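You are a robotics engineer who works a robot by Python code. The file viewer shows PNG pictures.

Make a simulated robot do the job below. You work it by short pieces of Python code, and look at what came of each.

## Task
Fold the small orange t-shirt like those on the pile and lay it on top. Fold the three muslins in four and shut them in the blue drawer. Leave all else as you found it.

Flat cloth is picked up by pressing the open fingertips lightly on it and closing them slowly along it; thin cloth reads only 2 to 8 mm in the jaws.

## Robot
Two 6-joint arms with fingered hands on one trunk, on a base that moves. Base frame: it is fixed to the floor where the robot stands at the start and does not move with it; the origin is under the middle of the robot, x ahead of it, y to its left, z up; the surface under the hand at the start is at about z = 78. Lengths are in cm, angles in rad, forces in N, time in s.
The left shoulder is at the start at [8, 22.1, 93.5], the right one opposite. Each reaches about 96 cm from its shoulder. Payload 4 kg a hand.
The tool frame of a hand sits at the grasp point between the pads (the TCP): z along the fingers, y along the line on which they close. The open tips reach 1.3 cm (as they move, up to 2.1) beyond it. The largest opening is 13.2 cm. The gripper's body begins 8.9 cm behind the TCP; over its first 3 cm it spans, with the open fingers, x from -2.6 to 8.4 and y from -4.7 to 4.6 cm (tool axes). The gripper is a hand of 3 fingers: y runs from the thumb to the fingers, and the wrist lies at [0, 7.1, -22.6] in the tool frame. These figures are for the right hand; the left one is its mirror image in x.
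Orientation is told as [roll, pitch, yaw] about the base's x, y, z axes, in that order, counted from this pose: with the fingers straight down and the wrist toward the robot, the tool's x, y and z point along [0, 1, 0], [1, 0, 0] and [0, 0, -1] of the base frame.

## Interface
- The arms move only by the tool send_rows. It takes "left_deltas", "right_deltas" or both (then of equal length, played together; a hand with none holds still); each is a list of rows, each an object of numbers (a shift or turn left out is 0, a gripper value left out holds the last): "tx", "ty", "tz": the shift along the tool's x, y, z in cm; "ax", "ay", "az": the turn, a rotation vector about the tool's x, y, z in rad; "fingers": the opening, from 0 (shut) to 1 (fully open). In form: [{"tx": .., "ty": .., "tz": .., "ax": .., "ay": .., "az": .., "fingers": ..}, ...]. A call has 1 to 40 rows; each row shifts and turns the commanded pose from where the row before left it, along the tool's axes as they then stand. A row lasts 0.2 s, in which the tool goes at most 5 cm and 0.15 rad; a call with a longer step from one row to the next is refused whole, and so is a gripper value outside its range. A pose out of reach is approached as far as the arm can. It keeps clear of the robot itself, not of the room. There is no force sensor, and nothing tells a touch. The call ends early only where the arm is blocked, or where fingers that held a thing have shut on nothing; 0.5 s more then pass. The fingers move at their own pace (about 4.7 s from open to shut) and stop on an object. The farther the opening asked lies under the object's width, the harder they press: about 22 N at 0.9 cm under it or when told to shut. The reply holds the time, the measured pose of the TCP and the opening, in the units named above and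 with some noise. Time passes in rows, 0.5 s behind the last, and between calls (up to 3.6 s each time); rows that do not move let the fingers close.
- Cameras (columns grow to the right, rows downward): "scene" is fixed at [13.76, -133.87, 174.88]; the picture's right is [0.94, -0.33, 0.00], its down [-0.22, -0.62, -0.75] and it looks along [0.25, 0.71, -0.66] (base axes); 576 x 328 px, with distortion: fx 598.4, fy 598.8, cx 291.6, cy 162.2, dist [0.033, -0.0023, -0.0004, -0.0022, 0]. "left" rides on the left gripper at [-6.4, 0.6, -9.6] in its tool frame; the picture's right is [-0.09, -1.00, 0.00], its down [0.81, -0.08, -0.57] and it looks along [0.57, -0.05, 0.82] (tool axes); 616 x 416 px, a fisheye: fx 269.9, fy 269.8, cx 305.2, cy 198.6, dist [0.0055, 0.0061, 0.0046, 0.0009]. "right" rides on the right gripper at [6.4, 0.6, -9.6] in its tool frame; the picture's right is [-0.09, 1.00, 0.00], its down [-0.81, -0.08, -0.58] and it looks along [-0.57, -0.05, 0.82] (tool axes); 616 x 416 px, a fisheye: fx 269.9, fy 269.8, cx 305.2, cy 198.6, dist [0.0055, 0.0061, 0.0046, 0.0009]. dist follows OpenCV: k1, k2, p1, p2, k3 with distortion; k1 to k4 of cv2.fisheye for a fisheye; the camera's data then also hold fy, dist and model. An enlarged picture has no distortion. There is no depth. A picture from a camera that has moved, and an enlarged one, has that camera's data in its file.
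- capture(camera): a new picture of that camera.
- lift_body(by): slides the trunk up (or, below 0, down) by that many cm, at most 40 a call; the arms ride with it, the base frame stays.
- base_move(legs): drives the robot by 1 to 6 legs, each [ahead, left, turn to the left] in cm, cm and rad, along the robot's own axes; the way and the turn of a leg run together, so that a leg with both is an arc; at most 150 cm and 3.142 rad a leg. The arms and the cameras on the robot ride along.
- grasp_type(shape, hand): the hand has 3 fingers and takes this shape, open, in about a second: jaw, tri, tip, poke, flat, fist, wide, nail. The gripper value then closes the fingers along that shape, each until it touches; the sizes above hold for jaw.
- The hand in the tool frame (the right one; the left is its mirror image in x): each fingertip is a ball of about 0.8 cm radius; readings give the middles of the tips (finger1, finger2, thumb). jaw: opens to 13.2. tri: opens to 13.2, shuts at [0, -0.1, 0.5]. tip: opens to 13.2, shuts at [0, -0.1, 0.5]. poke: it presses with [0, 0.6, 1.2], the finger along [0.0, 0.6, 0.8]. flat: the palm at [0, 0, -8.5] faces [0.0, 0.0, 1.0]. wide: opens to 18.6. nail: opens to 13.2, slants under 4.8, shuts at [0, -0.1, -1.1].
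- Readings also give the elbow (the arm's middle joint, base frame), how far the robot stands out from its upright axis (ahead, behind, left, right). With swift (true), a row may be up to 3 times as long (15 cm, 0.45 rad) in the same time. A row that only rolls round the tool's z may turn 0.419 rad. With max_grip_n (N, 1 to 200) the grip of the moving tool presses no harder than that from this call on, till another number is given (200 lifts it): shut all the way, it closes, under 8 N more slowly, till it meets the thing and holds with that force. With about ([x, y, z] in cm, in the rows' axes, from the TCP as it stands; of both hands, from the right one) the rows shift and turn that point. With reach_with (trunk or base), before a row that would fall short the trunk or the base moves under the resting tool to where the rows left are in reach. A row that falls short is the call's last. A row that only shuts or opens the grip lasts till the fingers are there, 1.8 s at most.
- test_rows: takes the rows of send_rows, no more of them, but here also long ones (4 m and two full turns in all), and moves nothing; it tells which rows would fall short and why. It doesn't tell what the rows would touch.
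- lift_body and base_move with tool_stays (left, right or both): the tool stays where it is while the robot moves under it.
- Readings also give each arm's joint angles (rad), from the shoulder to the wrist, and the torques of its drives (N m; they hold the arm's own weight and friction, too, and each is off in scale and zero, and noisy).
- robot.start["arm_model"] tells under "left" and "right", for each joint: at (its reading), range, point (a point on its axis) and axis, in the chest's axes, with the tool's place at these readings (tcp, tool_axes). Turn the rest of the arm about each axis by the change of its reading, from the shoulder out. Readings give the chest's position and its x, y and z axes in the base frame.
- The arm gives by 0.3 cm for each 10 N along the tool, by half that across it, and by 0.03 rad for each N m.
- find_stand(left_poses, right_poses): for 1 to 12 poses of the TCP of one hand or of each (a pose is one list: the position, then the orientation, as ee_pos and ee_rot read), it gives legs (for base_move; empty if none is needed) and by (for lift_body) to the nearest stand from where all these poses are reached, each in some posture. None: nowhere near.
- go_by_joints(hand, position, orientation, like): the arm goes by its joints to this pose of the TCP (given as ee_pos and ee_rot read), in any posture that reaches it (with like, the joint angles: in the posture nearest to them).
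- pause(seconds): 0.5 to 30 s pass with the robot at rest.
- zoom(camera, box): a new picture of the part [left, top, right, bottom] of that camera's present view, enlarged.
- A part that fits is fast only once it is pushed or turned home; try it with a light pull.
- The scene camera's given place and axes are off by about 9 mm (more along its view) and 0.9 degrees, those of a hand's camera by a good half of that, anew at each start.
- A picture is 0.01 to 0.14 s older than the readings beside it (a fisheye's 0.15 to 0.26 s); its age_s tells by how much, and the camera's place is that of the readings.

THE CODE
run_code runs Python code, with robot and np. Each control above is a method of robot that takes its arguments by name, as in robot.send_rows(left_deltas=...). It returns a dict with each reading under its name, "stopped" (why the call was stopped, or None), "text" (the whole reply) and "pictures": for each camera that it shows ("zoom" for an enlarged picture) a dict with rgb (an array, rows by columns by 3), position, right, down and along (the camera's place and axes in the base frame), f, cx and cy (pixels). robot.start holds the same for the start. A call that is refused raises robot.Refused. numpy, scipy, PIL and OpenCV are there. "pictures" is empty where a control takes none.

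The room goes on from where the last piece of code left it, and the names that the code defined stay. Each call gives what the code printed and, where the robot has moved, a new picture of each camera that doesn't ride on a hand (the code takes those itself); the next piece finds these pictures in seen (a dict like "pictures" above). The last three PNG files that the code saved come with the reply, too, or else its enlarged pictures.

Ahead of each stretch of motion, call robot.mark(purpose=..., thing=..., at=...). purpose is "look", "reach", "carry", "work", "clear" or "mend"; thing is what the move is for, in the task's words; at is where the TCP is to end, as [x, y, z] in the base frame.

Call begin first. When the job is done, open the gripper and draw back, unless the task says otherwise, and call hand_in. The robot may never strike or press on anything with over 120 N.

Request:
begin()

```text
The code runs in /workdir/runs/start0.
time_s: 0.0
left_ee_pos: [72.79, 22.06, 37.52]
left_ee_rot: [0.002, -0.499, -0.002]
left_finger_gap: 13.19
left_shape: jaw
left_fingertips: [[-1.18, 7.4, 0.53], [1.19, 7.4, 0.44], [-0.02, -7.52, 0.44]]
left_joint angles: [0.0, 0.661, 0.0, 0.866, 0.0, -1.723, 0.0]
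left_joint torques: [-0.85, 18.19, -0.77, 7.22, -0.09, -0.09, -0.11]
left_elbow: [34.0, 22.1, 66.2]
right_ee_pos: [23.32, -34.36, 99.9]
right_ee_rot: [0.0, 0.005, -0.002]
right_finger_gap: 13.19
right_shape: jaw
right_fingertips: [[1.17, 7.4, 0.45], [-1.19, 7.41, 0.5], [0.02, -7.46, 0.49]]
right_joint angles: [0.504, 1.388, 0.0, 2.229, 0.349, 2.005, -0.246]
right_joint torques: [0.31, 16.93, 0.03, -0.89, 0.06, -0.56, -0.11]
right_elbow: [40.9, -40.2, 90.4]
trunk travel left (down, up): [-18.7, 65.3]
robot x, y, heading: [0.11, 0.01, 0.006]
stands out: [81.0, 29.0, 29.0, 48.0]
chest position: [0.3, -0.06, 93.48]
chest axes: [[1.0, 0.0, -0.0032], [0.0, 1.0, 0.0007], [0.0032, -0.0007, 1.0]]
at 0 s; pictures: scene
```

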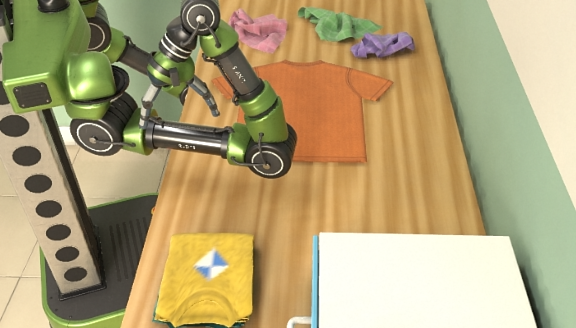

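```python
import json, os
from PIL import Image
print(robot.start.keys())
for k,v in robot.start.items():
    if k!='pictures': print(k, v)
p=robot.start['pictures']['scene']
print({k:v for k,v in p.items() if k!='rgb'})
def save(p,name,scale=1):
    im=Image.fromarray(p['rgb'] if isinstance(p,dict) else p)
    if scale!=1: im=im.resize((int(im.width*scale),int(im.height*scale)),Image.LANCZOS)
    im.save(name)
save(p,'scene0.png',2.5)
r=robot.capture(camera='right'); pr=r['pictures']['right']; save(pr,'r0.png',1.5)
r=robot.capture(camera='left'); pl=r['pictures']['left']; save(pl,'l0.png',1.5)
print({k:v for k,v in pr.items() if k!='rgb'})
```

```text
dict_keys(['stopped', 'text', 'time_s', 'left_ee_pos', 'left_ee_rot', 'left_finger_gap', 'left_shape', 'left_fingertips', 'left_joint angles', 'left_joint torques', 'left_elbow', 'right_ee_pos', 'right_ee_rot', 'right_finger_gap', 'right_shape', 'right_fingertips', 'right_joint angles', 'right_joint torques', 'right_elbow', 'trunk travel left (down, up)', 'robot x, y, heading', 'stands out', 'chest position', 'chest axes', 'pictures', 'arm_model'])
stopped None
text time_s: 0.0
left_ee_pos: [72.79, 22.06, 37.52]
left_ee_rot: [0.002, -0.499, -0.002]
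left_finger_gap: 13.19
left_shape: jaw
left_fingertips: [[-1.18, 7.4, 0.53], [1.19, 7.4, 0.44], [-0.02, -7.52, 0.44]]
left_joint angles: [0.0, 0.661, 0.0, 0.866, 0.0, -1.723, 0.0]
left_joint torques: [-0.85, 18.19, -0.77, 7.22, -0.09, -0.09, -0.11]
left_elbow: [34.0, 22.1, 66.2]
right_ee_pos: [23.32, -34.36, 99.9]
right_ee_rot: [0.0, 0.005, -0.002]
right_finger_gap: 13.19
right_shape: jaw
right_fingertips: [[1.17, 7.4, 0.45], [-1.19, 7.41, 0.5], [0.02, -7.46, 0.49]]
right_joint angles: [0.504, 1.388, 0.0, 2.229, 0.349, 2.005, -0.246]
right_joint torques: [0.31, 16.93, 0.03, -0.89, 0.06, -0.56, -0.11]
right_elbow: [40.9, -40.2, 90.4]
trunk travel left (down, up): [-18.7, 65.3]
robot x, y, heading: [0.11, 0.01, 0.006]
stands out: [81.0, 29.0, 29.0, 48.0]
chest position: [0.3, -0.06, 93.48]
chest axes: [[1.0, 0.0, -0.0032], [0.0, 1.0, 0.0007], [0.0032, -0.0007, 1.0]]
time_s 0.0
left_ee_pos [72.79, 22.06, 37.52]
left_ee_rot [0.002, -0.499, -0.002]
left_finger_gap 13.19
left_shape jaw
left_fingertips [[-1.18, 7.4, 0.53], [1.19, 7.4, 0.44], [-0.02, -7.52, 0.44]]
left_joint angles [0.0, 0.661, 0.0, 0.866, 0.0, -1.723, 0.0]
left_joint torques [-0.85, 18.19, -0.77, 7.22, -0.09, -0.09, -0.11]
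left_elbow [34.0, 22.1, 66.2]
right_ee_pos [23.32, -34.36, 99.9]
right_ee_rot [0.0, 0.005, -0.002]
right_finger_gap 13.19
right_shape jaw
right_fingertips [[1.17, 7.4, 0.45], [-1.19, 7.41, 0.5], [0.02, -7.46, 0.49]]
right_joint angles [0.504, 1.388, 0.0, 2.229, 0.349, 2.005, -0.246]
right_joint torques [0.31, 16.93, 0.03, -0.89, 0.06, -0.56, -0.11]
right_elbow [40.9, -40.2, 90.4]
trunk travel left (down, up) [-18.7, 65.3]
robot x, y, heading [0.11, 0.01, 0.006]
stands out [81.0, 29.0, 29.0, 48.0]
chest position [0.3, -0.06, 93.48]
chest axes [[1.0, 0.0, -0.0032], [0.0, 1.0, 0.0007], [0.0032, -0.0007, 1.0]]
arm_model {'left': {'at': [0.0, 0.66061, 0.0, 0.86638, -0.00017, -1.72299, -0.0007], 'range': [[-1.8675, 1.8675], [-1.15192, 2.16421], [0.0, 0.0], [0.03491, 2.56563], [-2.86234, 2.86234], [-2.00713, 2.00713], [-3.00197, 3.00197]], 'point': [[7.67, 22.15, 10.38], [7.7, 22.15, 0.02], [14.64, 22.14, -8.84], [33.8, 22.13, -27.17], [44.58, 22.13, -31.41], [67.82, 22.13, -32.35], [66.47, 22.12, -39.22]], 'axis': [[-0.0032, 0.0007, 1.0], [0.0, -1.0, 0.0007], [0.0, 0.0, 0.0], [0.0, -1.0, 0.0007], [-0.9992, 0.0, 0.0406], [0.0, -1.0, 0.0004], [0.1915, 0.0004, 0.9815]], 'slides': [False, False, False, False, False, False, False], 'tcp': [72.55, 22.11, -55.52], 'tool_axes': [[0.0007, 1.0, -0.0006], [0.875, -0.0004, 0.4842], [0.4842, -0.0008, -0.875]]}, 'right': {'at': [0.5044, 1.38823, 0.0, 2.22931, 0.34959, 2.00573, -0.24539], 'range': [[-1.8675, 1.8675], [-1.15192, 2.16421], [0.0, 0.0], [0.03491, 2.56563], [-2.86234, 2.86234], [-2.00713, 2.00713], [-3.00197, 3.00197]], 'point': [[7.67, -22.01, 10.41], [7.7, -22.02, 0.05], [17.4, -27.37, -1.95], [40.6, -40.18, -2.9], [39.12, -39.38, 8.56], [29.73, -34.21, 29.2], [25.24, -34.21, 23.83]], 'axis': [[0.0032, -0.0007, -1.0], [-0.4833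, -0.8754, -0.0009], [0.0, 0.0, 0.0], [-0.4833, -0.8754, -0.0009], [-0.404, 0.2221, 0.8874], [-0.1881, -0.9695, 0.157], [-0.6416, 0.0002, -0.767]], 'slides': [False, False, False, False, False, False, False], 'tcp': [22.69, -34.23, 6.62], 'tool_axes': [[0.0018, 1.0, -0.0012], [1.0, -0.0018, 0.0015], [0.0015, -0.0012, -1.0]]}}
{'position': array([  13.76, -133.87,  174.88]), 'right': array([ 0.9441, -0.3296,  0.    ]), 'down': array([-0.2166, -0.6204, -0.7538]), 'along': array([ 0.2484,  0.7116, -0.6571]), 'f': 598.4, 'cx': 291.6, 'cy': 162.2, 'fy': 598.8, 'dist': array([ 0.033 , -0.0023, -0.0004, -0.0022,  0.    ]), 'model': 'radial', 'age_s': 0.082}
{'position': array([ 23.98, -27.95, 109.51]), 'right': array([ 0.9955, -0.0947, -0.0053]), 'down': array([-0.0744, -0.8148,  0.575 ]), 'along': array([-0.0588, -0.572 , -0.8182]), 'f': 269.9, 'cx': 305.2, 'cy': 198.6, 'fy': 269.8, 'dist': array([0.0055, 0.0061, 0.0046, 0.0009]), 'model': 'fisheye', 'age_s': 0.225}
at 0 s; pictures: scene0.png, r0.png, l0.png
```

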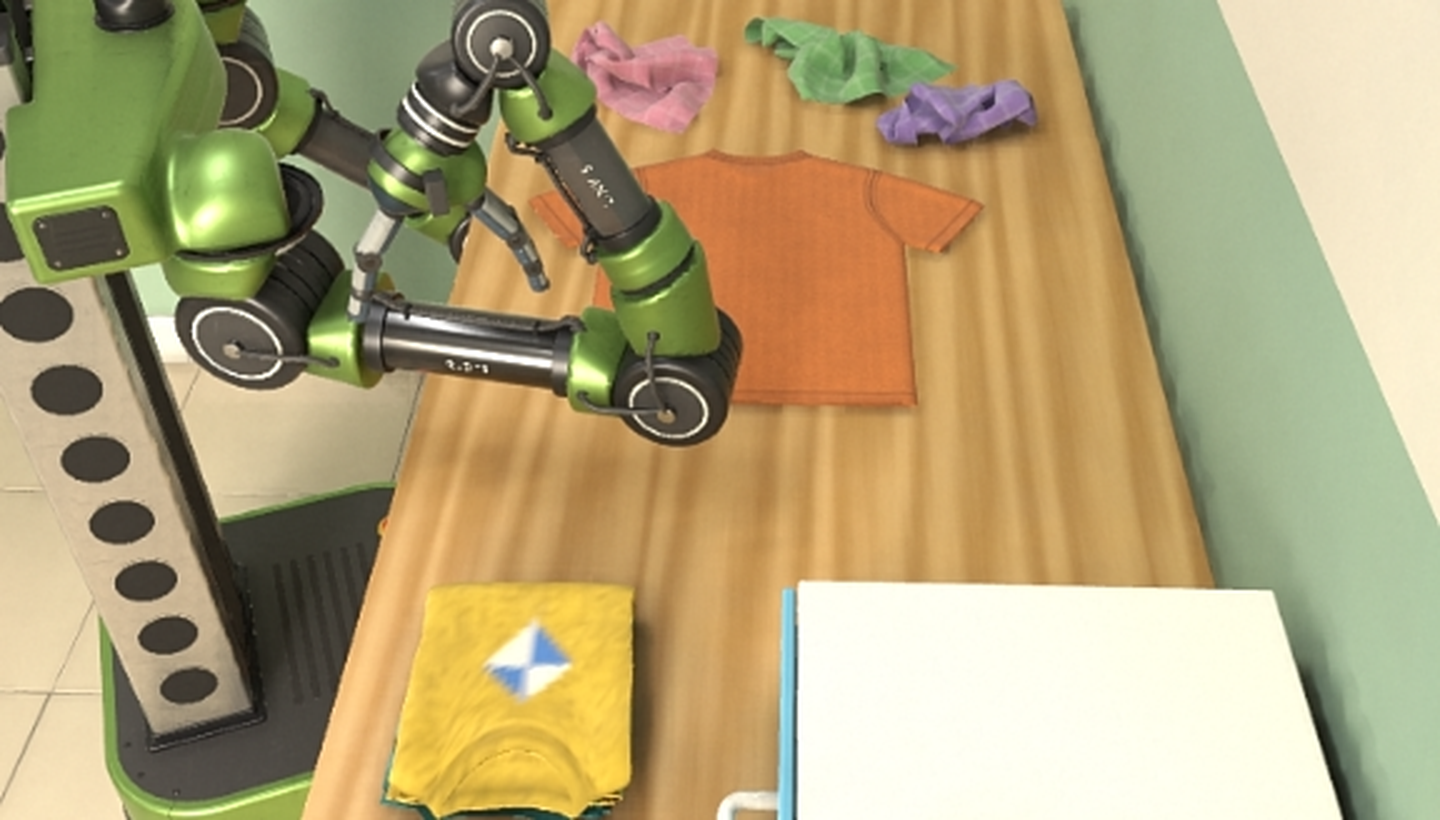

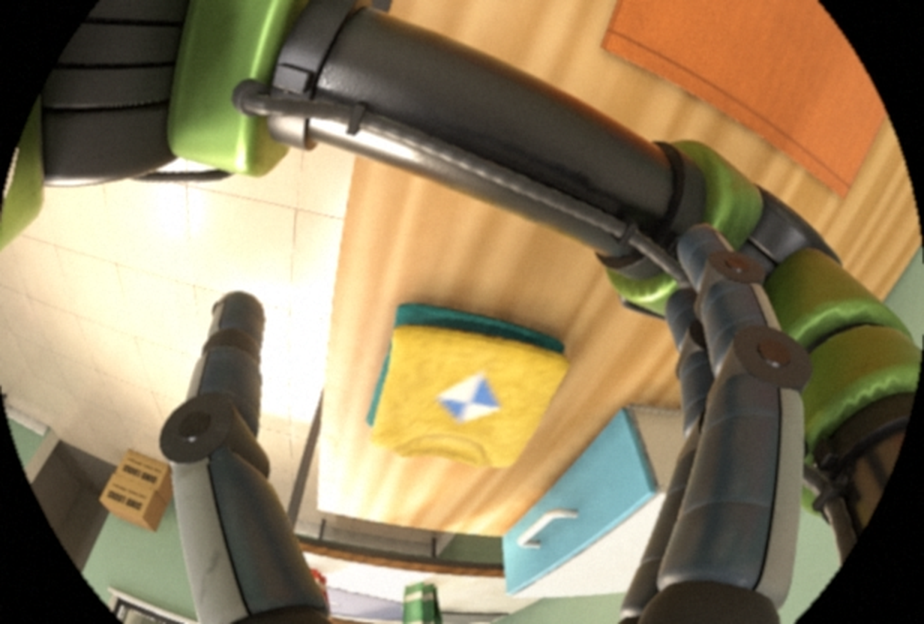

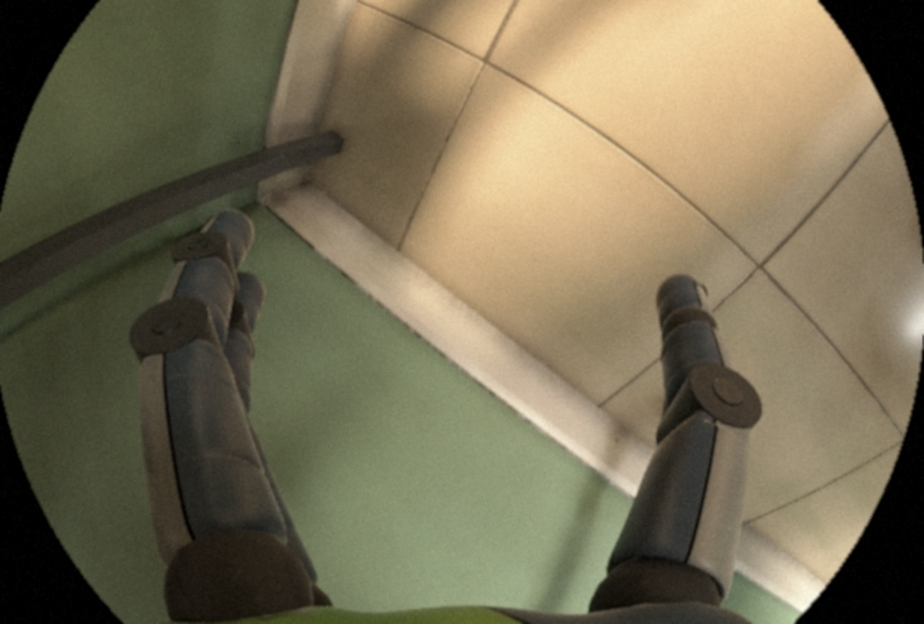

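```python
import cv2
from scipy.spatial.transform import Rotation as Rot
def ray(p,u,v):
    f=p['f']; fy=p.get('fy',f)
    K=np.array([[f,0,p['cx']],[0,fy,p['cy']],[0,0,1.]])
    pt=np.array([[[u,v]]],float)
    m=p.get('model',None)
    if m=='fisheye':
        x,y=cv2.fisheye.undistortPoints(pt,K,np.array(p['dist'],float))[0,0]
    elif m=='radial':
        x,y=cv2.undistortPoints(pt,K,np.array(p['dist'],float))[0,0]
    else:
        x,y=(u-p['cx'])/f,(v-p['cy'])/fy
    d=np.array(p['right'])*x+np.array(p['down'])*y+np.array(p['along'])
    return d/np.linalg.norm(d)
def hit(p,u,v,z=78.):
    d=ray(p,u,v); o=np.array(p['position'],float)
    return o+d*(z-o[2])/d[2]
def proj(p,P):
    P=np.atleast_2d(np.array(P,float))-np.array(p['position'])
    c=np.stack([P@np.array(p['right']),P@np.array(p['down']),P@np.array(p['along'])],1)
    f=p['f']; fy=p.get('fy',f); m=p.get('model',None)
    if m=='fisheye':
        r=np.hypot(c[:,0],c[:,1])+1e-9; th=np.arctan2(r,c[:,2]); k=p['dist']
        td=th*(1+k[0]*th**2+k[1]*th**4+k[2]*th**6+k[3]*th**8)
        x=c[:,0]/r*td; y=c[:,1]/r*td
    else:
        x=c[:,0]/c[:,2]; y=c[:,1]/c[:,2]
        if m=='radial':
            k1,k2,p1,p2,k3=p['dist']; r2=x*x+y*y; s=1+k1*r2+k2*r2**2+k3*r2**3
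            x,y=x*s+2*p1*x*y+p2*(r2+2*x*x), y*s+p1*(r2+2*y*y)+2*p2*x*y
    return np.stack([x*f+p['cx'],y*fy+p['cy']],1)
def ortho(p,x0,x1,y0,y1,z=78.,s=10,grid=5,name=None):
    # top view: picture up = +x, picture left = +y
    xs=np.arange(x1,x0,-1/s); ys=np.arange(y1,y0,-1/s)
    Y,X=np.meshgrid(ys,xs)
    uv=proj(p,np.stack([X.ravel(),Y.ravel(),np.full(X.size,z)],1)).astype(np.float32)
    im=cv2.remap(p['rgb'],uv[:,0].reshape(X.shape),uv[:,1].reshape(X.shape),cv2.INTER_CUBIC)
    im=np.ascontiguousarray(im)
    if grid:
        ov=im.copy()
        for x in np.arange(np.ceil(x0/grid)*grid,x1,grid):
            r=int(round((x1-x)*s)); cv2.line(ov,(0,r),(im.shape[1],r),(0,0,0),1)
        for y in np.arange(np.ceil(y0/grid)*grid,y1,grid):
            c=int(round((y1-y)*s)); cv2.line(ov,(c,0),(c,im.shape[0]),(0,0,0),1)
        im=cv2.addWeighted(ov,0.25,im,0.75,0)
        for x in np.arange(np.ceil(x0/grid)*grid,x1,grid):
            r=int(round((x1-x)*s)); cv2.putText(im,'%g'%x,(2,r-2),0,0.4,(0,0,255),1)
        for y in np.arange(np.ceil(y0/grid)*grid,y1,grid):
            c=int(round((y1-y)*s)); cv2.putText(im,'%g'%y,(c+2,12),0,0.4,(255,0,0),1)
    if name: Image.fromarray(im).save(name)
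    return im
S0=robot.start['pictures']['scene']
ortho(S0,10,110,-90,70,s=8,grid=10,name='o0.png')
z=robot.zoom(camera='scene',box=[140,220,300,328])['pictures']['zoom']; save(z,'z1.png')
print({k:v for k,v in z.items() if k!='rgb'}, z['rgb'].shape)
z=robot.zoom(camera='scene',box=[220,0,430,110])['pictures']['zoom']; save(z,'z2.png')
```

```text
{'position': array([  13.76, -133.87,  174.88]), 'right': array([ 0.9441, -0.3296,  0.    ]), 'down': array([-0.2166, -0.6204, -0.7538]), 'along': array([ 0.2484,  0.7116, -0.6571]), 'f': 1811.5, 'cx': 503.6, 'cy': -174.3, 'age_s': 0.082} (326, 576, 3)
at 0 s; pictures: o0.png, z1.png, z2.png
```

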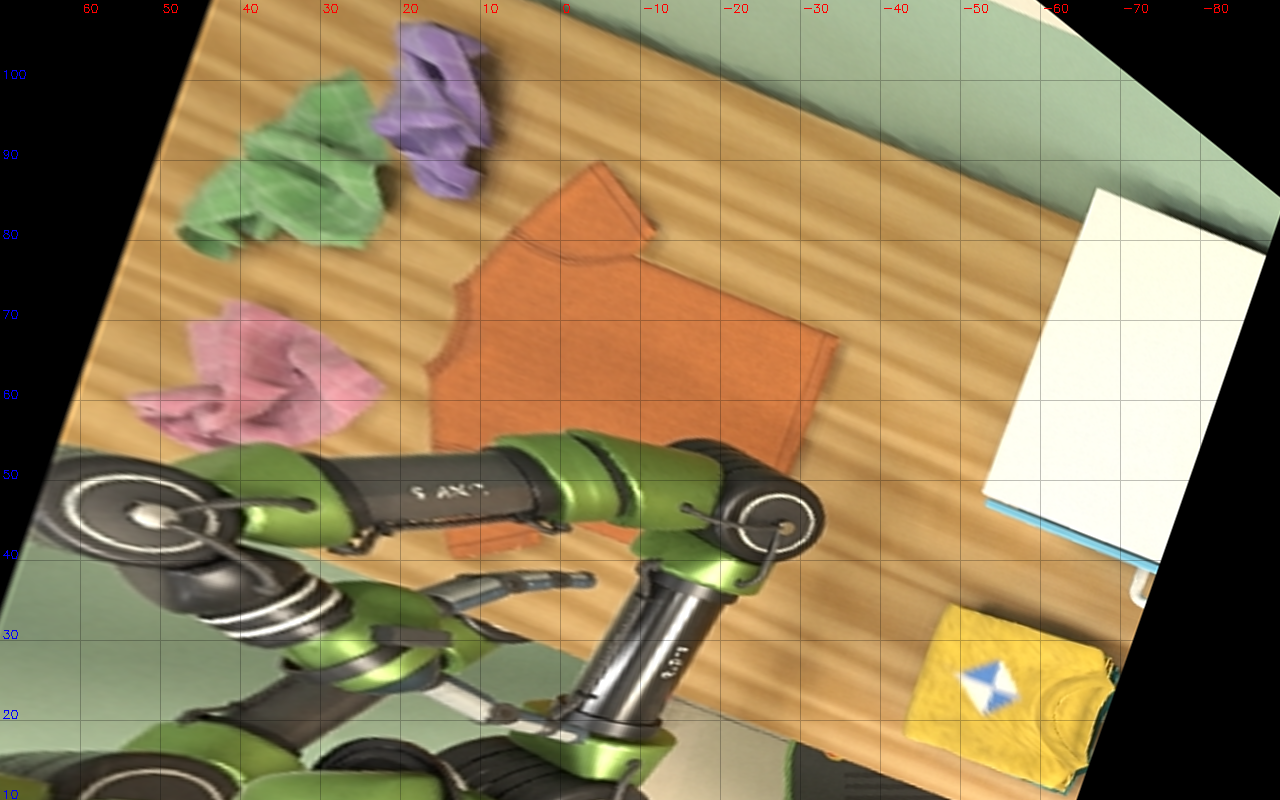

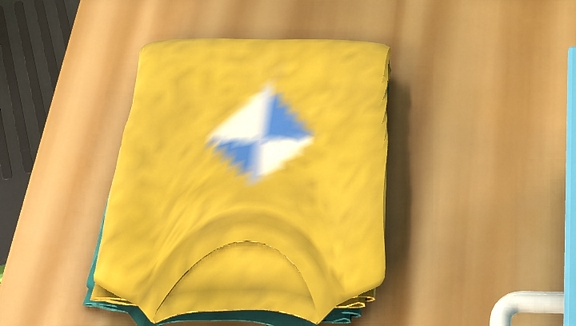

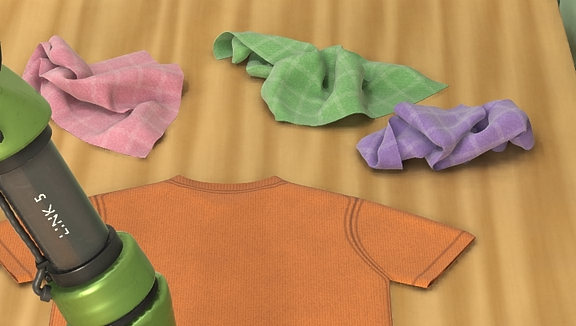

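```python
def tri(obs):
    A=np.zeros((3,3)); b=np.zeros(3)
    for p,u,v in obs:
        d=ray(p,u,v); o=np.array(p['position'],float); M=np.eye(3)-np.outer(d,d); A+=M; b+=M@o
    X=np.linalg.solve(A,b)
    res=[np.linalg.norm(np.cross(X-np.array(p['position']),ray(p,u,v))) for p,u,v in obs]
    return X,np.round(res,2)
TH=-np.arctan2(0.3296,0.9441)
U=np.array([np.cos(TH),np.sin(TH),0]); V=np.array([-np.sin(TH),np.cos(TH),0]); Z=np.array([0,0,1.])
def T(P): P=np.array(P,float); return np.round(np.stack([P@U,P@V,P@Z],-1),2)
def B(u,v,z): return U*u+V*v+Z*z
np.set_printoptions(suppress=True,precision=3,linewidth=160)
for n,a,b in [('print',(528/2.5,662/2.5),(469/1.5,398/1.5)),('hem far',(917/2.5,404/2.5),(843/1.5,197/1.5)),('drawer top corner',(783/2.5,590/2.5),(655/1.5,494/1.5)),('pile corner',(634/2.5,586/2.5),(566/1.5,358/1.5)),('pile corner2',(429/2.5,588/2.5),(396/1.5,326/1.5))]:
    X,r=tri([(S0,*a),(pr,*b)]); print(n,X,T(X),r)
# left camera: floor things
for n,(u,v) in [('leg',(340/1.5,145/1.5)),('corner',(312/1.5,185/1.5)),('skirt',(600/1.5,415/1.5)),('skirt2',(358/1.5,2/1.5))]:
    X=hit(pl,u,v,0); print(n,X,T(X))
z=robot.zoom(camera='right',box=[225,185,400,325])['pictures']['zoom']; save(z,'z1.png',1.6)
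z=robot.zoom(camera='scene',box=[145,275,265,328])['pictures']['zoom']; save(z,'z2.png',1.8)
z=robot.zoom(camera='right',box=[310,255,480,416])['pictures']['zoom']; save(z,'z3.png',1.6)
```

```text
print [ 22.846 -58.255  83.456] [ 40.77 -47.47  83.46] [0.79 0.79]
hem far [ 64.887 -39.153  80.49 ] [ 74.17 -15.58  80.49] [1.66 1.66]
drawer top corner [ 41.081 -65.975  92.728] [ 60.53 -48.75  92.73] [0.68 0.68]
pile corner [ 32.42  -53.834  83.555] [ 48.35 -40.14  83.56] [1.15 1.15]
pile corner2 [ 17.312 -48.321  83.803] [ 32.27 -39.91  83.8 ] [0.52 0.52]
leg [113.493  31.581   0.   ] [96.74 67.22  0.  ]
corner [120.66   39.819   0.   ] [100.79  77.36   0.  ]
skirt [63.386 62.844 -0.   ] [39.13 80.22 -0.  ]
skirt2 [110.503   9.328   0.   ] [101.25  45.23   0.  ]
at 0 s; pictures: z1.png, z2.png, z3.png
```

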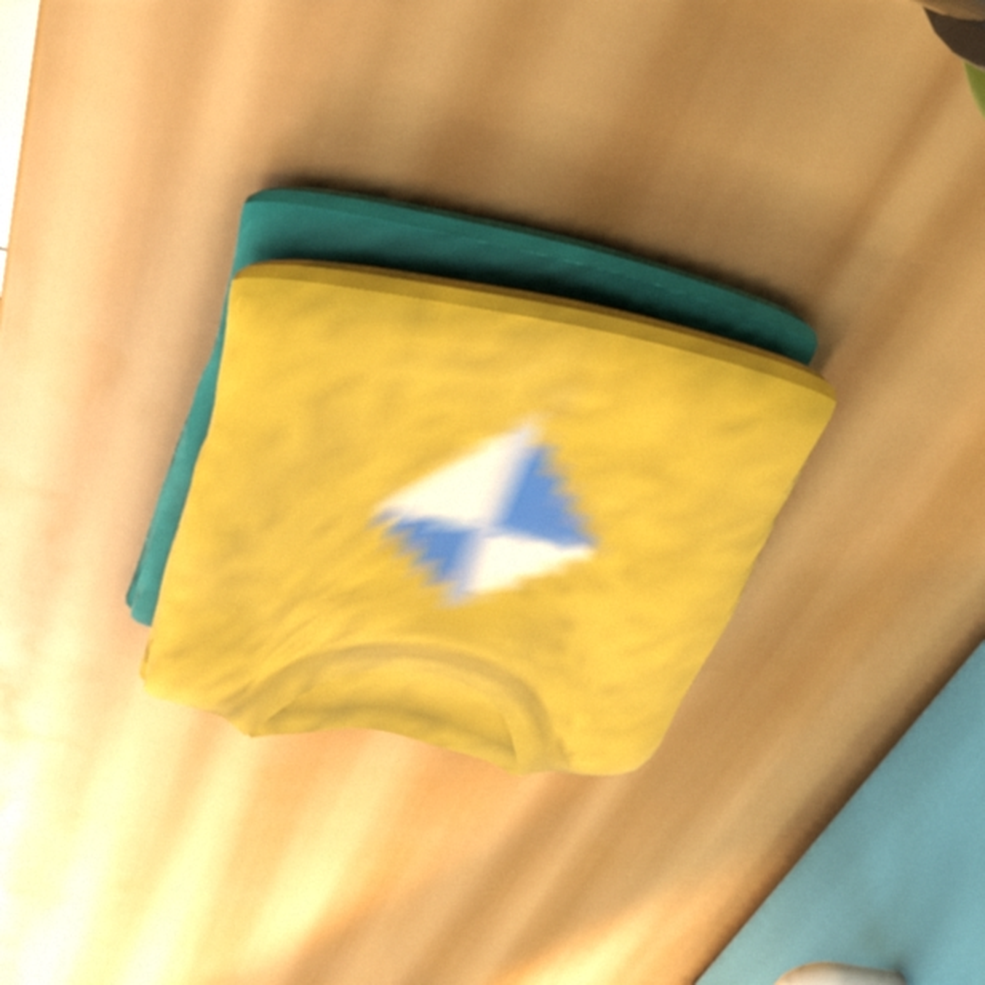

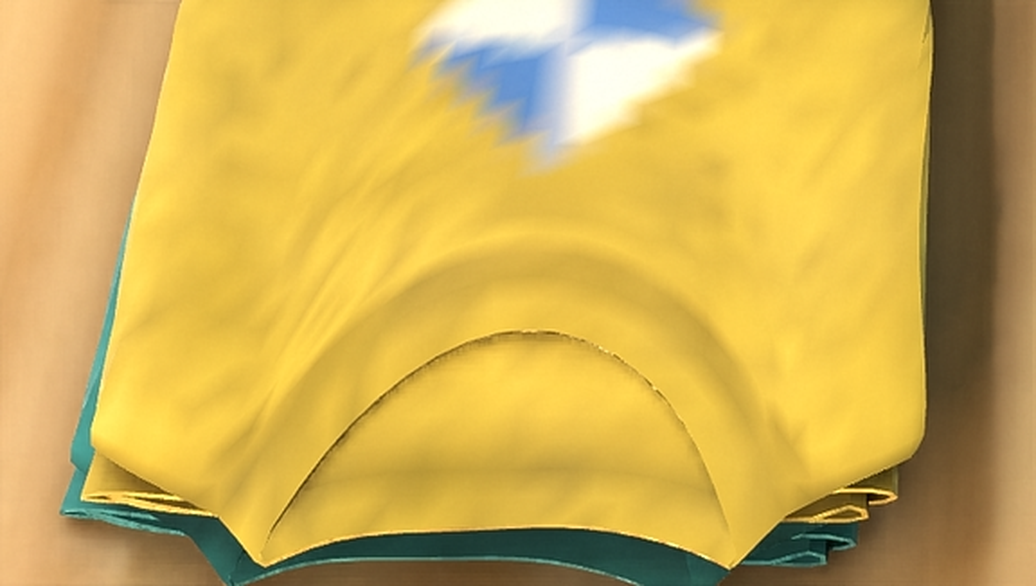

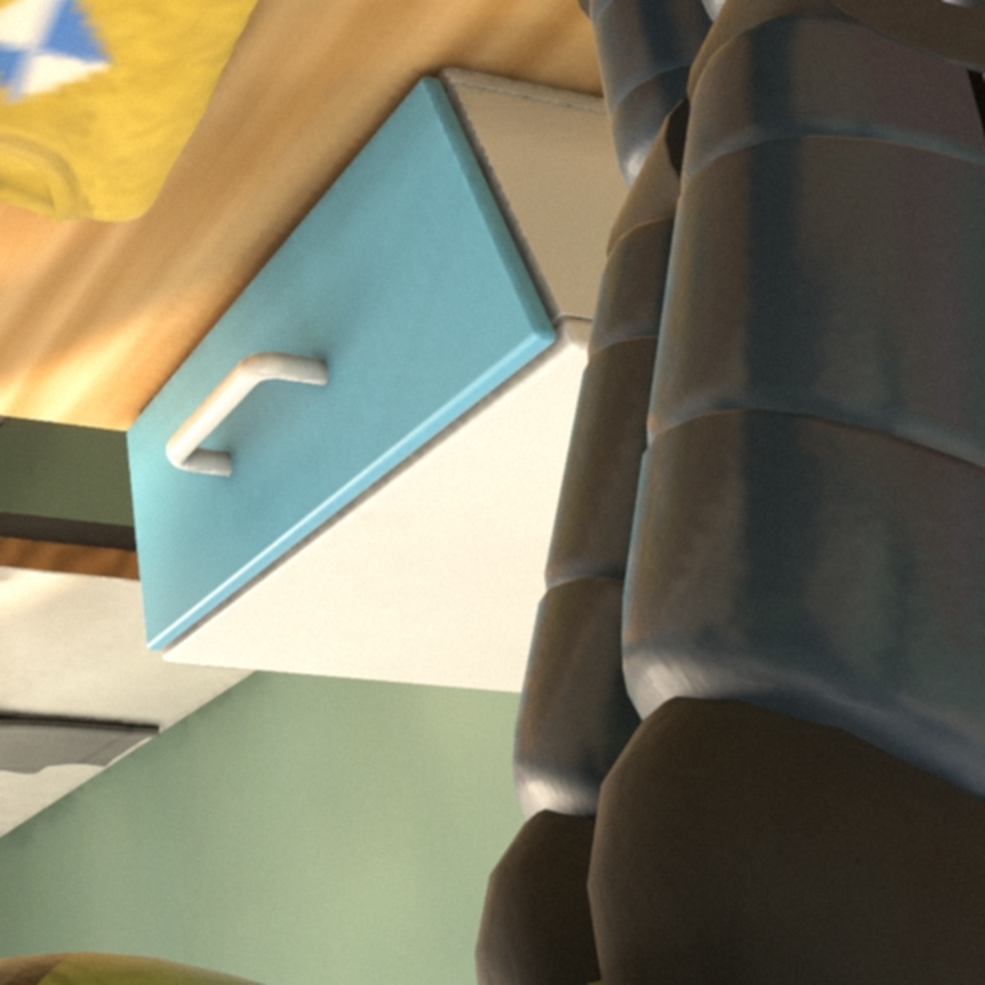

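```python
z3=z
for n,(u,v) in [('dr bot near',(421,79)),('dr bot far',(128,430))]:
    X=hit(z3,u/1.6,v/1.6,78.5); print(n,X,T(X))
for zz in (90,92,94,96):
  for n,(u,v) in [('dr top near',(535,340)),('dr top far',(148,648))]:
    X=hit(z3,u/1.6,v/1.6,zz); print(n,zz,T(X))
def orthoT(p,u0,u1,v0,v1,z=78.,s=10,grid=5,name=None,lab=True):
    # table frame top view: picture up = +u, picture left = +v
    us=u1-np.arange(int((u1-u0)*s))/s; vs=v1-np.arange(int((v1-v0)*s))/s
    Vv,Uu=np.meshgrid(vs,us)
    P=Uu.ravel()[:,None]*U+Vv.ravel()[:,None]*V+z*Z
    uv=proj(p,P).astype(np.float32)
    if p.get('model')!='fisheye':
        bad=((P-np.array(p['position']))@np.array(p['along']))<=0; uv[bad]=-100
    im=np.ascontiguousarray(cv2.remap(p['rgb'],uv[:,0].reshape(Uu.shape),uv[:,1].reshape(Uu.shape),cv2.INTER_CUBIC))
    if grid: im=addgrid(im,u0,u1,v0,v1,s,grid)
    if name: Image.fromarray(im).save(name)
    return im
def addgrid(im,u0,u1,v0,v1,s,grid):
    ov=im.copy()
    for x in np.arange(np.ceil(u0/grid)*grid,u1,grid):
        r=int(round((u1-x)*s)); cv2.line(ov,(0,r),(im.shape[1],r),(0,0,0),1)
    for y in np.arange(np.ceil(v0/grid)*grid,v1,grid):
        c=int(round((v1-y)*s)); cv2.line(ov,(c,0),(c,im.shape[0]),(0,0,0),1)
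    im=cv2.addWeighted(ov,0.22,im,0.78,0)
    for x in np.arange(np.ceil(u0/grid)*grid,u1,grid):
        r=int(round((u1-x)*s)); cv2.putText(im,'%g'%x,(2,r-2),0,0.45,(0,0,255),1,cv2.LINE_AA)
    for y in np.arange(np.ceil(v0/grid)*grid,v1,grid):
        c=int(round((v1-y)*s)); cv2.putText(im,'%g'%y,(c+2,12),0,0.45,(200,0,0),1,cv2.LINE_AA)
    return im
orthoT(pr,10,105,-110,20,s=9,grid=10,name='o1.png')
orthoT(S0,10,105,-70,85,s=9,grid=10,name='o2.png')
orthoT(pl,-20,120,-60,120,z=0,s=6,grid=10,name='o3.png')
```

```text
dr bot near [ 40.908 -68.709  78.5  ] [ 61.27 -51.39  78.5 ]
dr bot far [  25.3   -108.382   78.5  ] [ 59.61 -93.99  78.5 ]
dr top near 90 [ 63.13 -53.4   90.  ]
dr top far 90 [ 61.26 -98.32  90.  ]
dr top near 92 [ 59.93 -49.82  92.  ]
dr top far 92 [ 58.24 -90.13  92.  ]
dr top near 94 [ 56.72 -46.24  94.  ]
dr top far 94 [ 55.23 -81.95  94.  ]
dr top near 96 [ 53.51 -42.66  96.  ]
dr top far 96 [ 52.21 -73.77  96.  ]
at 0 s; pictures: o1.png, o2.png, o3.png
```

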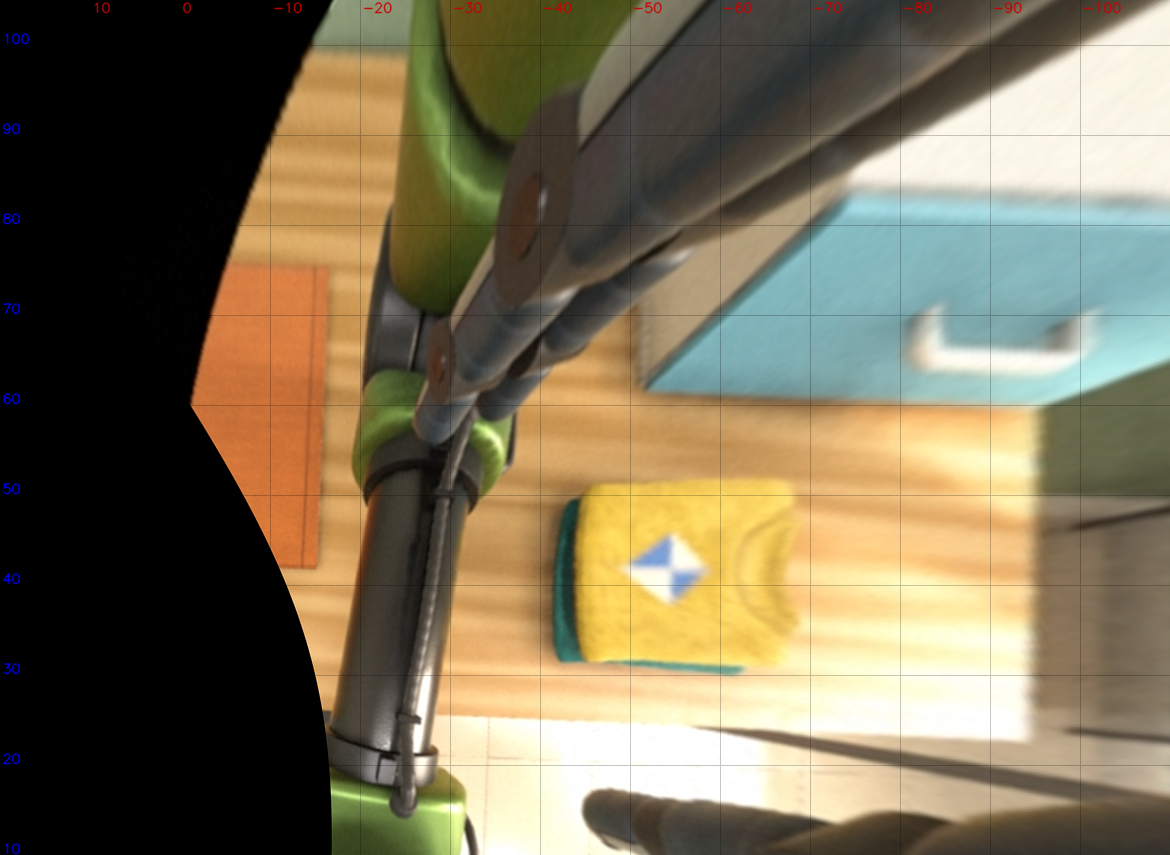

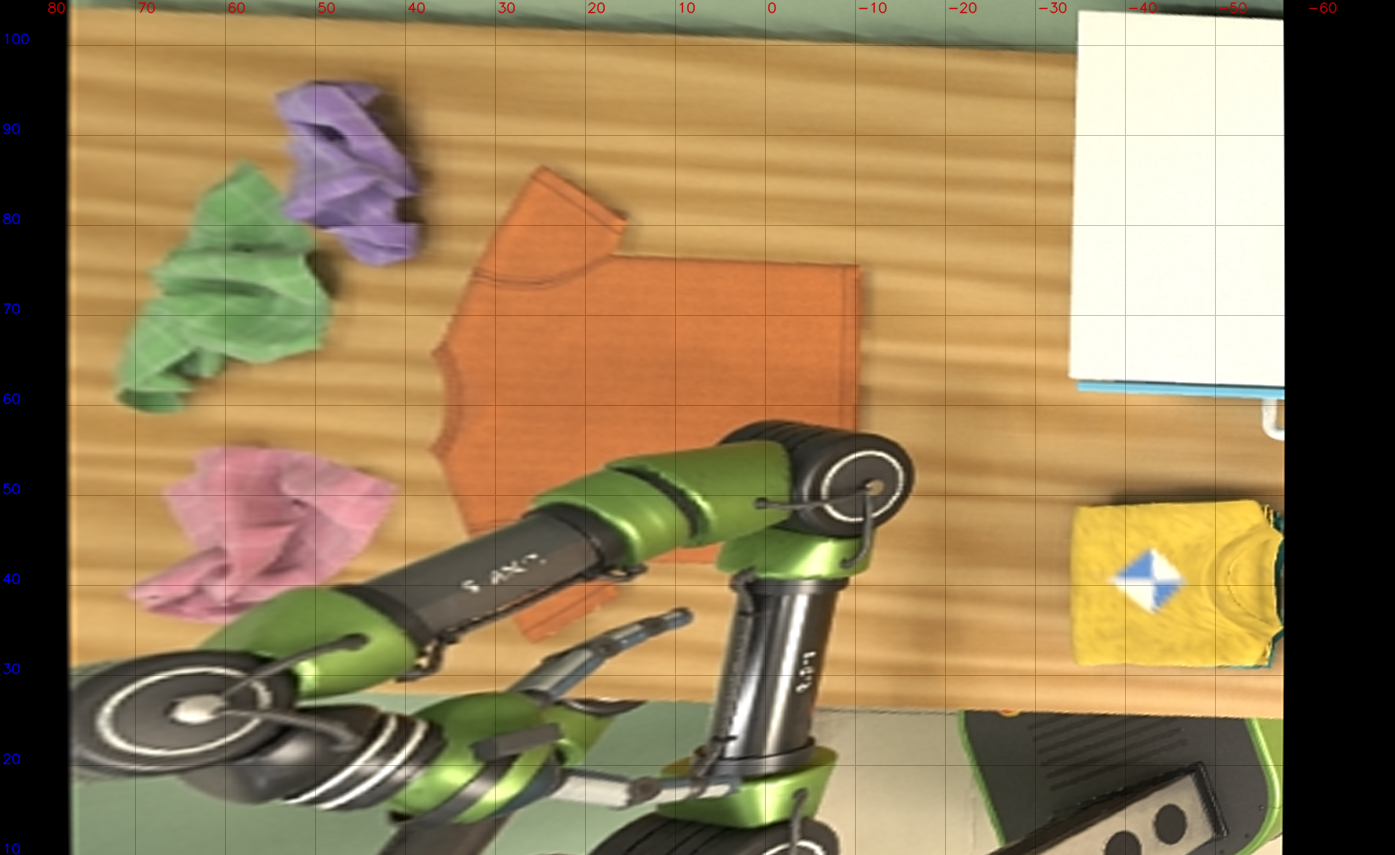

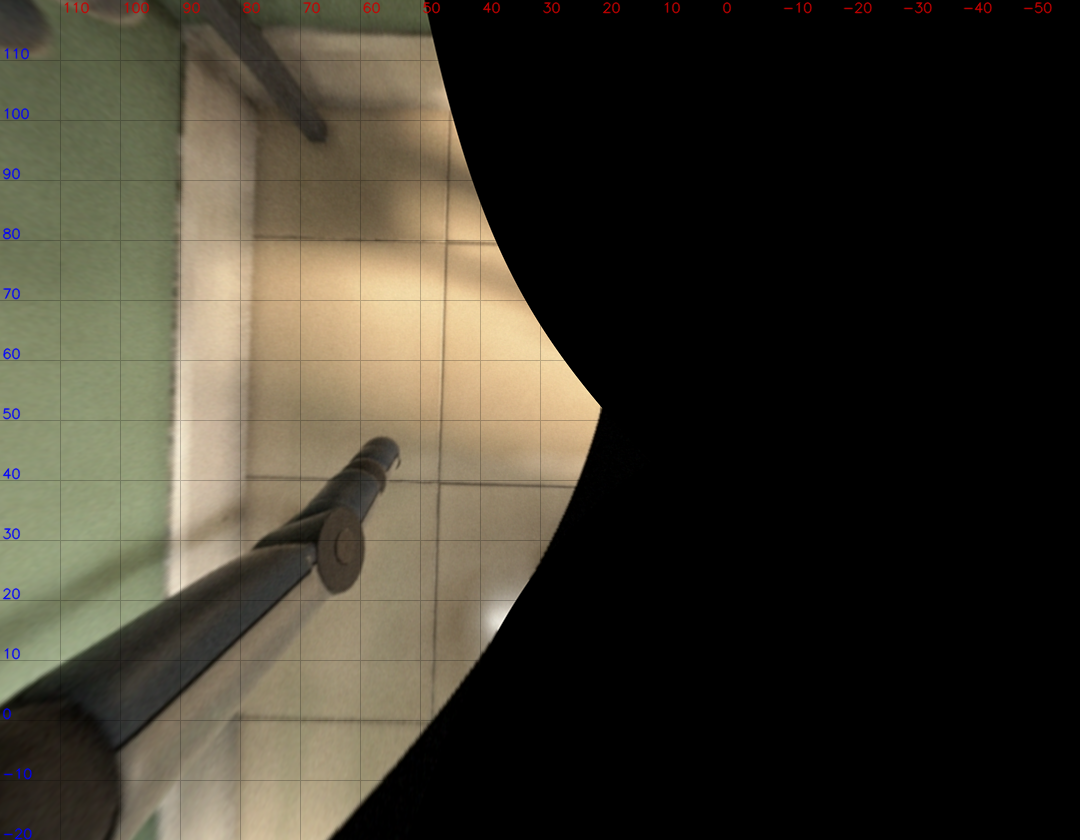

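```python
from scipy.optimize import least_squares
AM=robot.start['arm_model']
R0=np.array([[0,1,0],[1,0,0],[0,0,-1.]]).T   # columns = tool axes at rpy 0
def rpy2R(r): return Rot.from_euler('xyz',r).as_matrix()@R0
def R2rpy(R): return Rot.from_matrix(R@R0.T).as_euler('xyz')
def rotv(a,t):
    a=np.array(a,float); a=a/np.linalg.norm(a); K=np.array([[0,-a[2],a[1]],[a[2],0,-a[0]],[-a[1],a[0],0]])
    return np.eye(3)+np.sin(t)*K+(1-np.cos(t))*K@K
def fk(h,q):
    m=AM[h]; R=np.eye(3); t=np.zeros(3); pts=[]; axs=[]
    for i in range(7):
        p=np.array(m['point'][i]); pts.append(R@p+t); axs.append(R@np.array(m['axis'][i]))
        if i==2: continue
        Ri=rotv(m['axis'][i],q[i]-m['at'][i]); t=R@(p-Ri@p)+t; R=R@Ri
    return R@np.array(m['tcp'])+t, R@np.array(m['tool_axes']).T, np.array(pts), np.array(axs)
IDX=[0,1,3,4,5,6]
def ik(h,P,R,q0,it=60):
    # P,R in chest frame
    q=np.array(q0,float).copy(); rg=np.array(AM[h]['range'])
    for k in range(it):
        p,Rc,pts,axs=fk(h,q)
        e=np.r_[P-p,20*Rot.from_matrix(R@Rc.T).as_rotvec()]
        if np.linalg.norm(e)<0.02: break
        J=np.array([np.r_[np.cross(axs[i],p-pts[i]),20*axs[i]] for i in IDX]).T
        dq=np.linalg.solve(J.T@J+0.5*np.eye(6),J.T@e)
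        n=np.abs(dq).max()
        if n>0.3: dq*=0.3/n
        q[IDX]+=dq; q=np.clip(q,rg[:,0],rg[:,1])
    return q,np.linalg.norm(e)
st=robot.start
for h in ('left','right'):
    p,R,pts,axs=fk(h,st[h+'_joint angles']); C=np.array(st['chest axes']).T
    print(h,C@p+st['chest position'],R2rpy(C@R),st[h+'_ee_pos'],st[h+'_ee_rot'])
    print(np.round(fk(h,np.zeros(7))[2],1),np.round(fk(h,np.zeros(7))[3],2),fk(h,np.zeros(7))[0])
orthoT(pr,-140,60,-200,60,z=0,s=4,grid=20,name='o1.png')
# base and column in scene picture
im=Image.fromarray(S0['rgb']).resize((1440,820),Image.LANCZOS); im=np.array(im)
for zz,c in ((20,(255,0,0)),(78,(0,0,255))):
    for x in (-20,-10,0,10,20,29):
        for y in (-29,-10,10,29):
            if zz==78 and abs(y)>10: continue
            a=proj(S0,[x,y,zz])[0]*2.5+0.75; cv2.circle(im,(int(a[0]),int(a[1])),3,c,-1); cv2.putText(im,'%d,%d'%(x,y),(int(a[0])+3,int(a[1])),0,0.4,c,1)
Image.fromarray(im[:,:700]).save('o2.png')
```

```text
left [72.683 22.091 37.754] [ 0.    -0.502 -0.   ] [72.79, 22.06, 37.52] [0.002, -0.499, -0.002]
[[  7.7  22.2  10.4]
 [  7.7  22.2   0. ]
 [  7.7  22.1 -11.2]
 [ 11.6  22.1 -37.5]
 [  7.9  22.1 -48.4]
 [  7.9  22.1 -71.7]
 [  8.   22.1 -78.7]] [[-0.  0.  1.]
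 [ 0. -1.  0.]
 [ 0.  0.  0.]
 [-0. -1.  0.]
 [-0.  0.  1.]
 [-0. -1.  0.]
 [-0.  0.  1.]] [ 17.092  22.082 -93.484]
right [ 23.007 -34.272 100.009] [ 0.001  0.003 -0.002] [23.32, -34.36, 99.9] [0.0, 0.005, -0.002]
[[  7.7 -22.   10.4]
 [  7.7 -22.    0.1]
 [  7.7 -22.  -11.2]
 [ 11.6 -22.  -37.4]
 [  7.9 -22.1 -48.4]
 [  7.9 -22.1 -71.7]
 [  8.  -22.1 -78.7]] [[ 0. -0. -1.]
 [-0. -1.  0.]
 [ 0.  0.  0.]
 [-0. -1.  0.]
 [ 0. -0. -1.]
 [ 0. -1.  0.]
 [ 0. -0. -1.]] [ 17.101 -22.096 -93.461]
at 0 s; pictures: o1.png, o2.png
```

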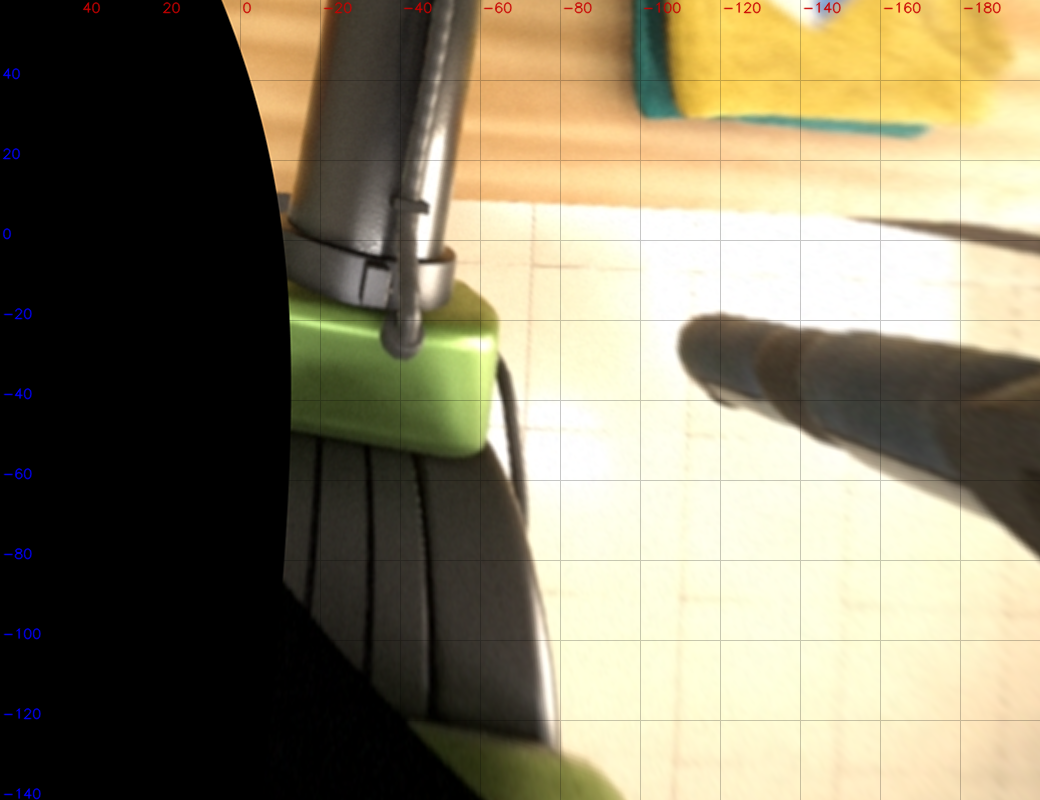

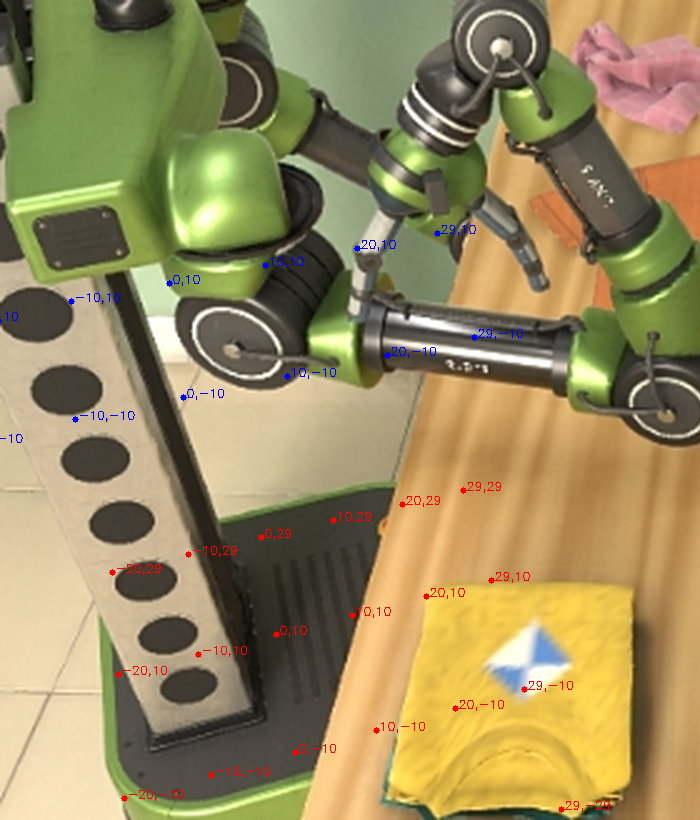

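```python
TH=-0.368
U=np.array([np.cos(TH),np.sin(TH),0]); V=np.array([-np.sin(TH),np.cos(TH),0])
def Rz(a): return rotv([0,0,1],a)
def Rx(a): return rotv([1,0,0],a)
def Ry(a): return rotv([0,1,0],a)
# analytic-ish IK: all postures
def ik_all(h,P,R):
    m=AM[h]; out=[]
    sg=1 if h=='left' else -1
    S=np.array(m['point'][1]); W=P+R@np.array([0,7.1,-22.6])
    d=W-S; yaw=np.arctan2(d[1],d[0]); r=np.hypot(d[0],d[1]); L=np.linalg.norm(d)
    L1,L2=37.7,34.4
    if L>L1+L2-0.3: return out
    ce=(L*L-L1*L1-L2*L2)/(2*L1*L2); e=np.arccos(np.clip(ce,-1,1))
    q4=e+0.104+0.108
    a=np.arctan2(r,-d[2])-np.arctan2(L2*np.sin(e),L1+L2*np.cos(e))
    q2=a-0.104
    for q5,q6,q7 in [(0,-1.5,0),(0,-1.5,2.),(0,-1.5,-2.),(2.5,1.5,2.),(-2.5,1.5,-2),(2.5,1.5,-2.),(-2.5,1.5,2),(0,1.5,0)]:
        q,err=ik(h,P,R,[sg*yaw,q2,0,q4,q5,q6*(1 if h=='left' else -1),q7],it=40)
        if err<0.1 and not any(np.abs(q-o).max()<0.05 for o in out): out.append(q)
    return out
print(ik_all('right',np.array([45,-20,79.5-135]),R0), ik_all('left',np.array([45,20,79.5-135]),R0))
for zs in (120,128,136):
    print('zs',zs)
    for yaw in (0,0.8,1.57,2.4,3.14,-2.4,-1.57,-0.8):
        s=''
        for y in (-22,0):
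            for x in range(10,80,5):
                P=np.array([x,y,79.5-zs]); R=Rz(yaw)@R0
                W=P+R@np.array([0,7.1,-22.6]); d=W-np.array(AM['right']['point'][1])
                q,err=ik('right',P,R,[-np.arctan2(d[1],d[0]),0.3,0,1.3,0,1.5,np.clip(yaw,-2.9,2.9)],it=30)
                if err>0.1: q,err=ik('right',P,R,[-np.arctan2(d[1],d[0]),0.3,0,1.3,0,1.5,np.clip(-yaw,-2.9,2.9)],it=30)
                s+=('%3d'%x if err<0.1 else '  .')
            s+=' |'
        print('%5.2f'%yaw,s)
```

```text
[] []
zs 120
 0.00   .  .  .  .  .  .  .  .  .  .  .  .  .  . |  .  .  .  .  .  .  .  .  .  .  .  .  .  . |
 0.80   .  .  .  .  .  .  .  .  .  .  .  .  .  . |  .  .  .  .  .  .  .  .  .  .  .  .  .  . |
 1.57   .  .  .  .  .  .  .  .  .  .  . 65 70 75 |  .  .  .  .  .  .  .  .  .  .  .  . 70  . |
 2.40   .  .  .  .  . 35 40 45 50 55 60 65 70 75 |  .  .  .  .  .  .  . 45 50 55 60 65 70 75 |
 3.14   .  .  .  .  .  .  .  .  .  .  .  .  .  . |  .  . 20 25 30 35 40 45 50 55 60 65 70 75 |
-2.40   .  .  .  .  . 35 40 45 50 55 60 65 70 75 |  .  .  .  .  .  .  .  . 50 55 60 65 70 75 |
-1.57   .  .  .  .  .  .  .  .  .  .  . 65 70 75 |  .  .  . 25 30 35 40 45 50 55 60 65 70 75 |
-0.80   .  .  .  .  .  .  .  .  .  .  .  .  .  . |  .  .  .  .  .  .  .  .  .  .  .  . 70  . |
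zs 128
 0.00   .  .  .  .  .  .  .  .  .  .  .  .  .  . |  .  .  .  .  .  .  .  .  .  .  .  .  .  . |
 0.80   .  .  .  .  .  .  .  .  .  .  .  .  .  . |  .  .  .  .  .  .  .  .  .  .  .  .  .  . |
 1.57   .  .  .  .  .  .  .  . 50 55 60 65 70  . |  .  .  .  .  .  .  .  .  .  .  . 65  .  . |
 2.40   .  .  . 25 30 35 40 45 50 55 60 65 70 75 |  .  .  .  .  . 35 40 45 50 55 60 65 70  . |
 3.14   .  .  .  .  .  .  .  .  .  .  .  .  .  . |  . 15 20 25 30 35 40 45 50 55 60 65 70 75 |
-2.40   .  .  . 25 30 35 40 45 50 55 60 65 70 75 | 10 15 20  .  .  .  .  . 50 55 60 65 70 75 |
-1.57   .  .  .  .  .  .  .  . 50 55 60 65 70  . |  . 15 20 25 30 35 40 45 50 55 60 65 70  . |
-0.80   .  .  .  .  .  .  .  .  .  .  .  .  .  . | 10 15 20 25  .  .  .  .  .  . 60 65  .  . |
zs 136
 0.00   .  .  .  .  .  .  .  .  .  .  .  .  .  . | 10  .  .  .  .  .  .  .  .  .  .  .  .  . |
 0.80   .  .  .  .  .  .  .  .  .  .  .  .  .  . |  .  .  .  .  .  .  .  .  .  .  .  .  .  . |
 1.57   .  . 20 25 30 35 40 45 50 55 60 65 70  . |  .  .  .  .  .  .  .  .  . 55 60  .  .  . |
 2.40   . 15 20 25 30 35 40 45 50 55 60 65 70 75 |  .  .  . 25 30 35 40 45 50 55 60 65 70  . |
 3.14   . 15  .  .  .  .  .  .  .  .  .  .  .  . | 10 15 20 25 30 35 40 45 50 55 60 65 70  . |
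-2.40   . 15 20 25 30 35 40 45 50 55 60 65 70 75 | 10 15 20  .  .  .  .  . 50 55 60 65 70  . |
-1.57   . 15 20 25 30 35 40 45 50 55 60 65 70  . |  . 15 20 25 30 35 40 45 50 55 60 65  .  . |
-0.80   .  .  .  .  .  .  .  .  .  .  .  .  .  . | 10 15 20 25 30 35 40 45  . 55 60  .  .  . |
at 0 s; pictures: none, as the robot has not moved
```

```python
z=robot.zoom(camera='scene',box=[290,115,386,170])['pictures']['zoom']; save(z,'z1.png',1.8)
z=robot.zoom(camera='scene',box=[305,52,401,107])['pictures']['zoom']; save(z,'z2.png',1.8)
z=robot.zoom(camera='scene',box=[295,0,420,70])['pictures']['zoom']; save(z,'z3.png',2.2)
for n,(u,v) in dict(hemfar=(917,404),armpit=(906,245),slv_lo=(942,253),slv_hi=(984,205),shoulder=(877,170),neckfar=(803,150),necknear=(712,150),slv_hi_near=(530,199)).items():
    print(n,T(hit(S0,u/2.5-0.3,v/2.5-0.3,78.3)))
for n,(u,v) in dict(hemfar=(843,197),hemnear=(603,47)).items():
    print(n,T(hit(pr,u/1.5-0.17,v/1.5-0.17,78.3)))
```

```text
hemfar [75.85 -8.31 78.3 ]
armpit [76.3  18.86 78.3 ]
slv_lo [80.22 17.44 78.3 ]
slv_hi [85.8 27.2 78.3]
shoulder [73.71 34.36 78.3 ]
neckfar [64.86 38.61 78.3 ]
necknear [53.76 38.24 78.3 ]
slv_hi_near [33.01 26.72 78.3 ]
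hemfar [ 75.2  -13.97  78.3 ]
hemnear [ 42.39 -13.68  78.3 ]
at 0 s; pictures: z1.png, z2.png, z3.png
```

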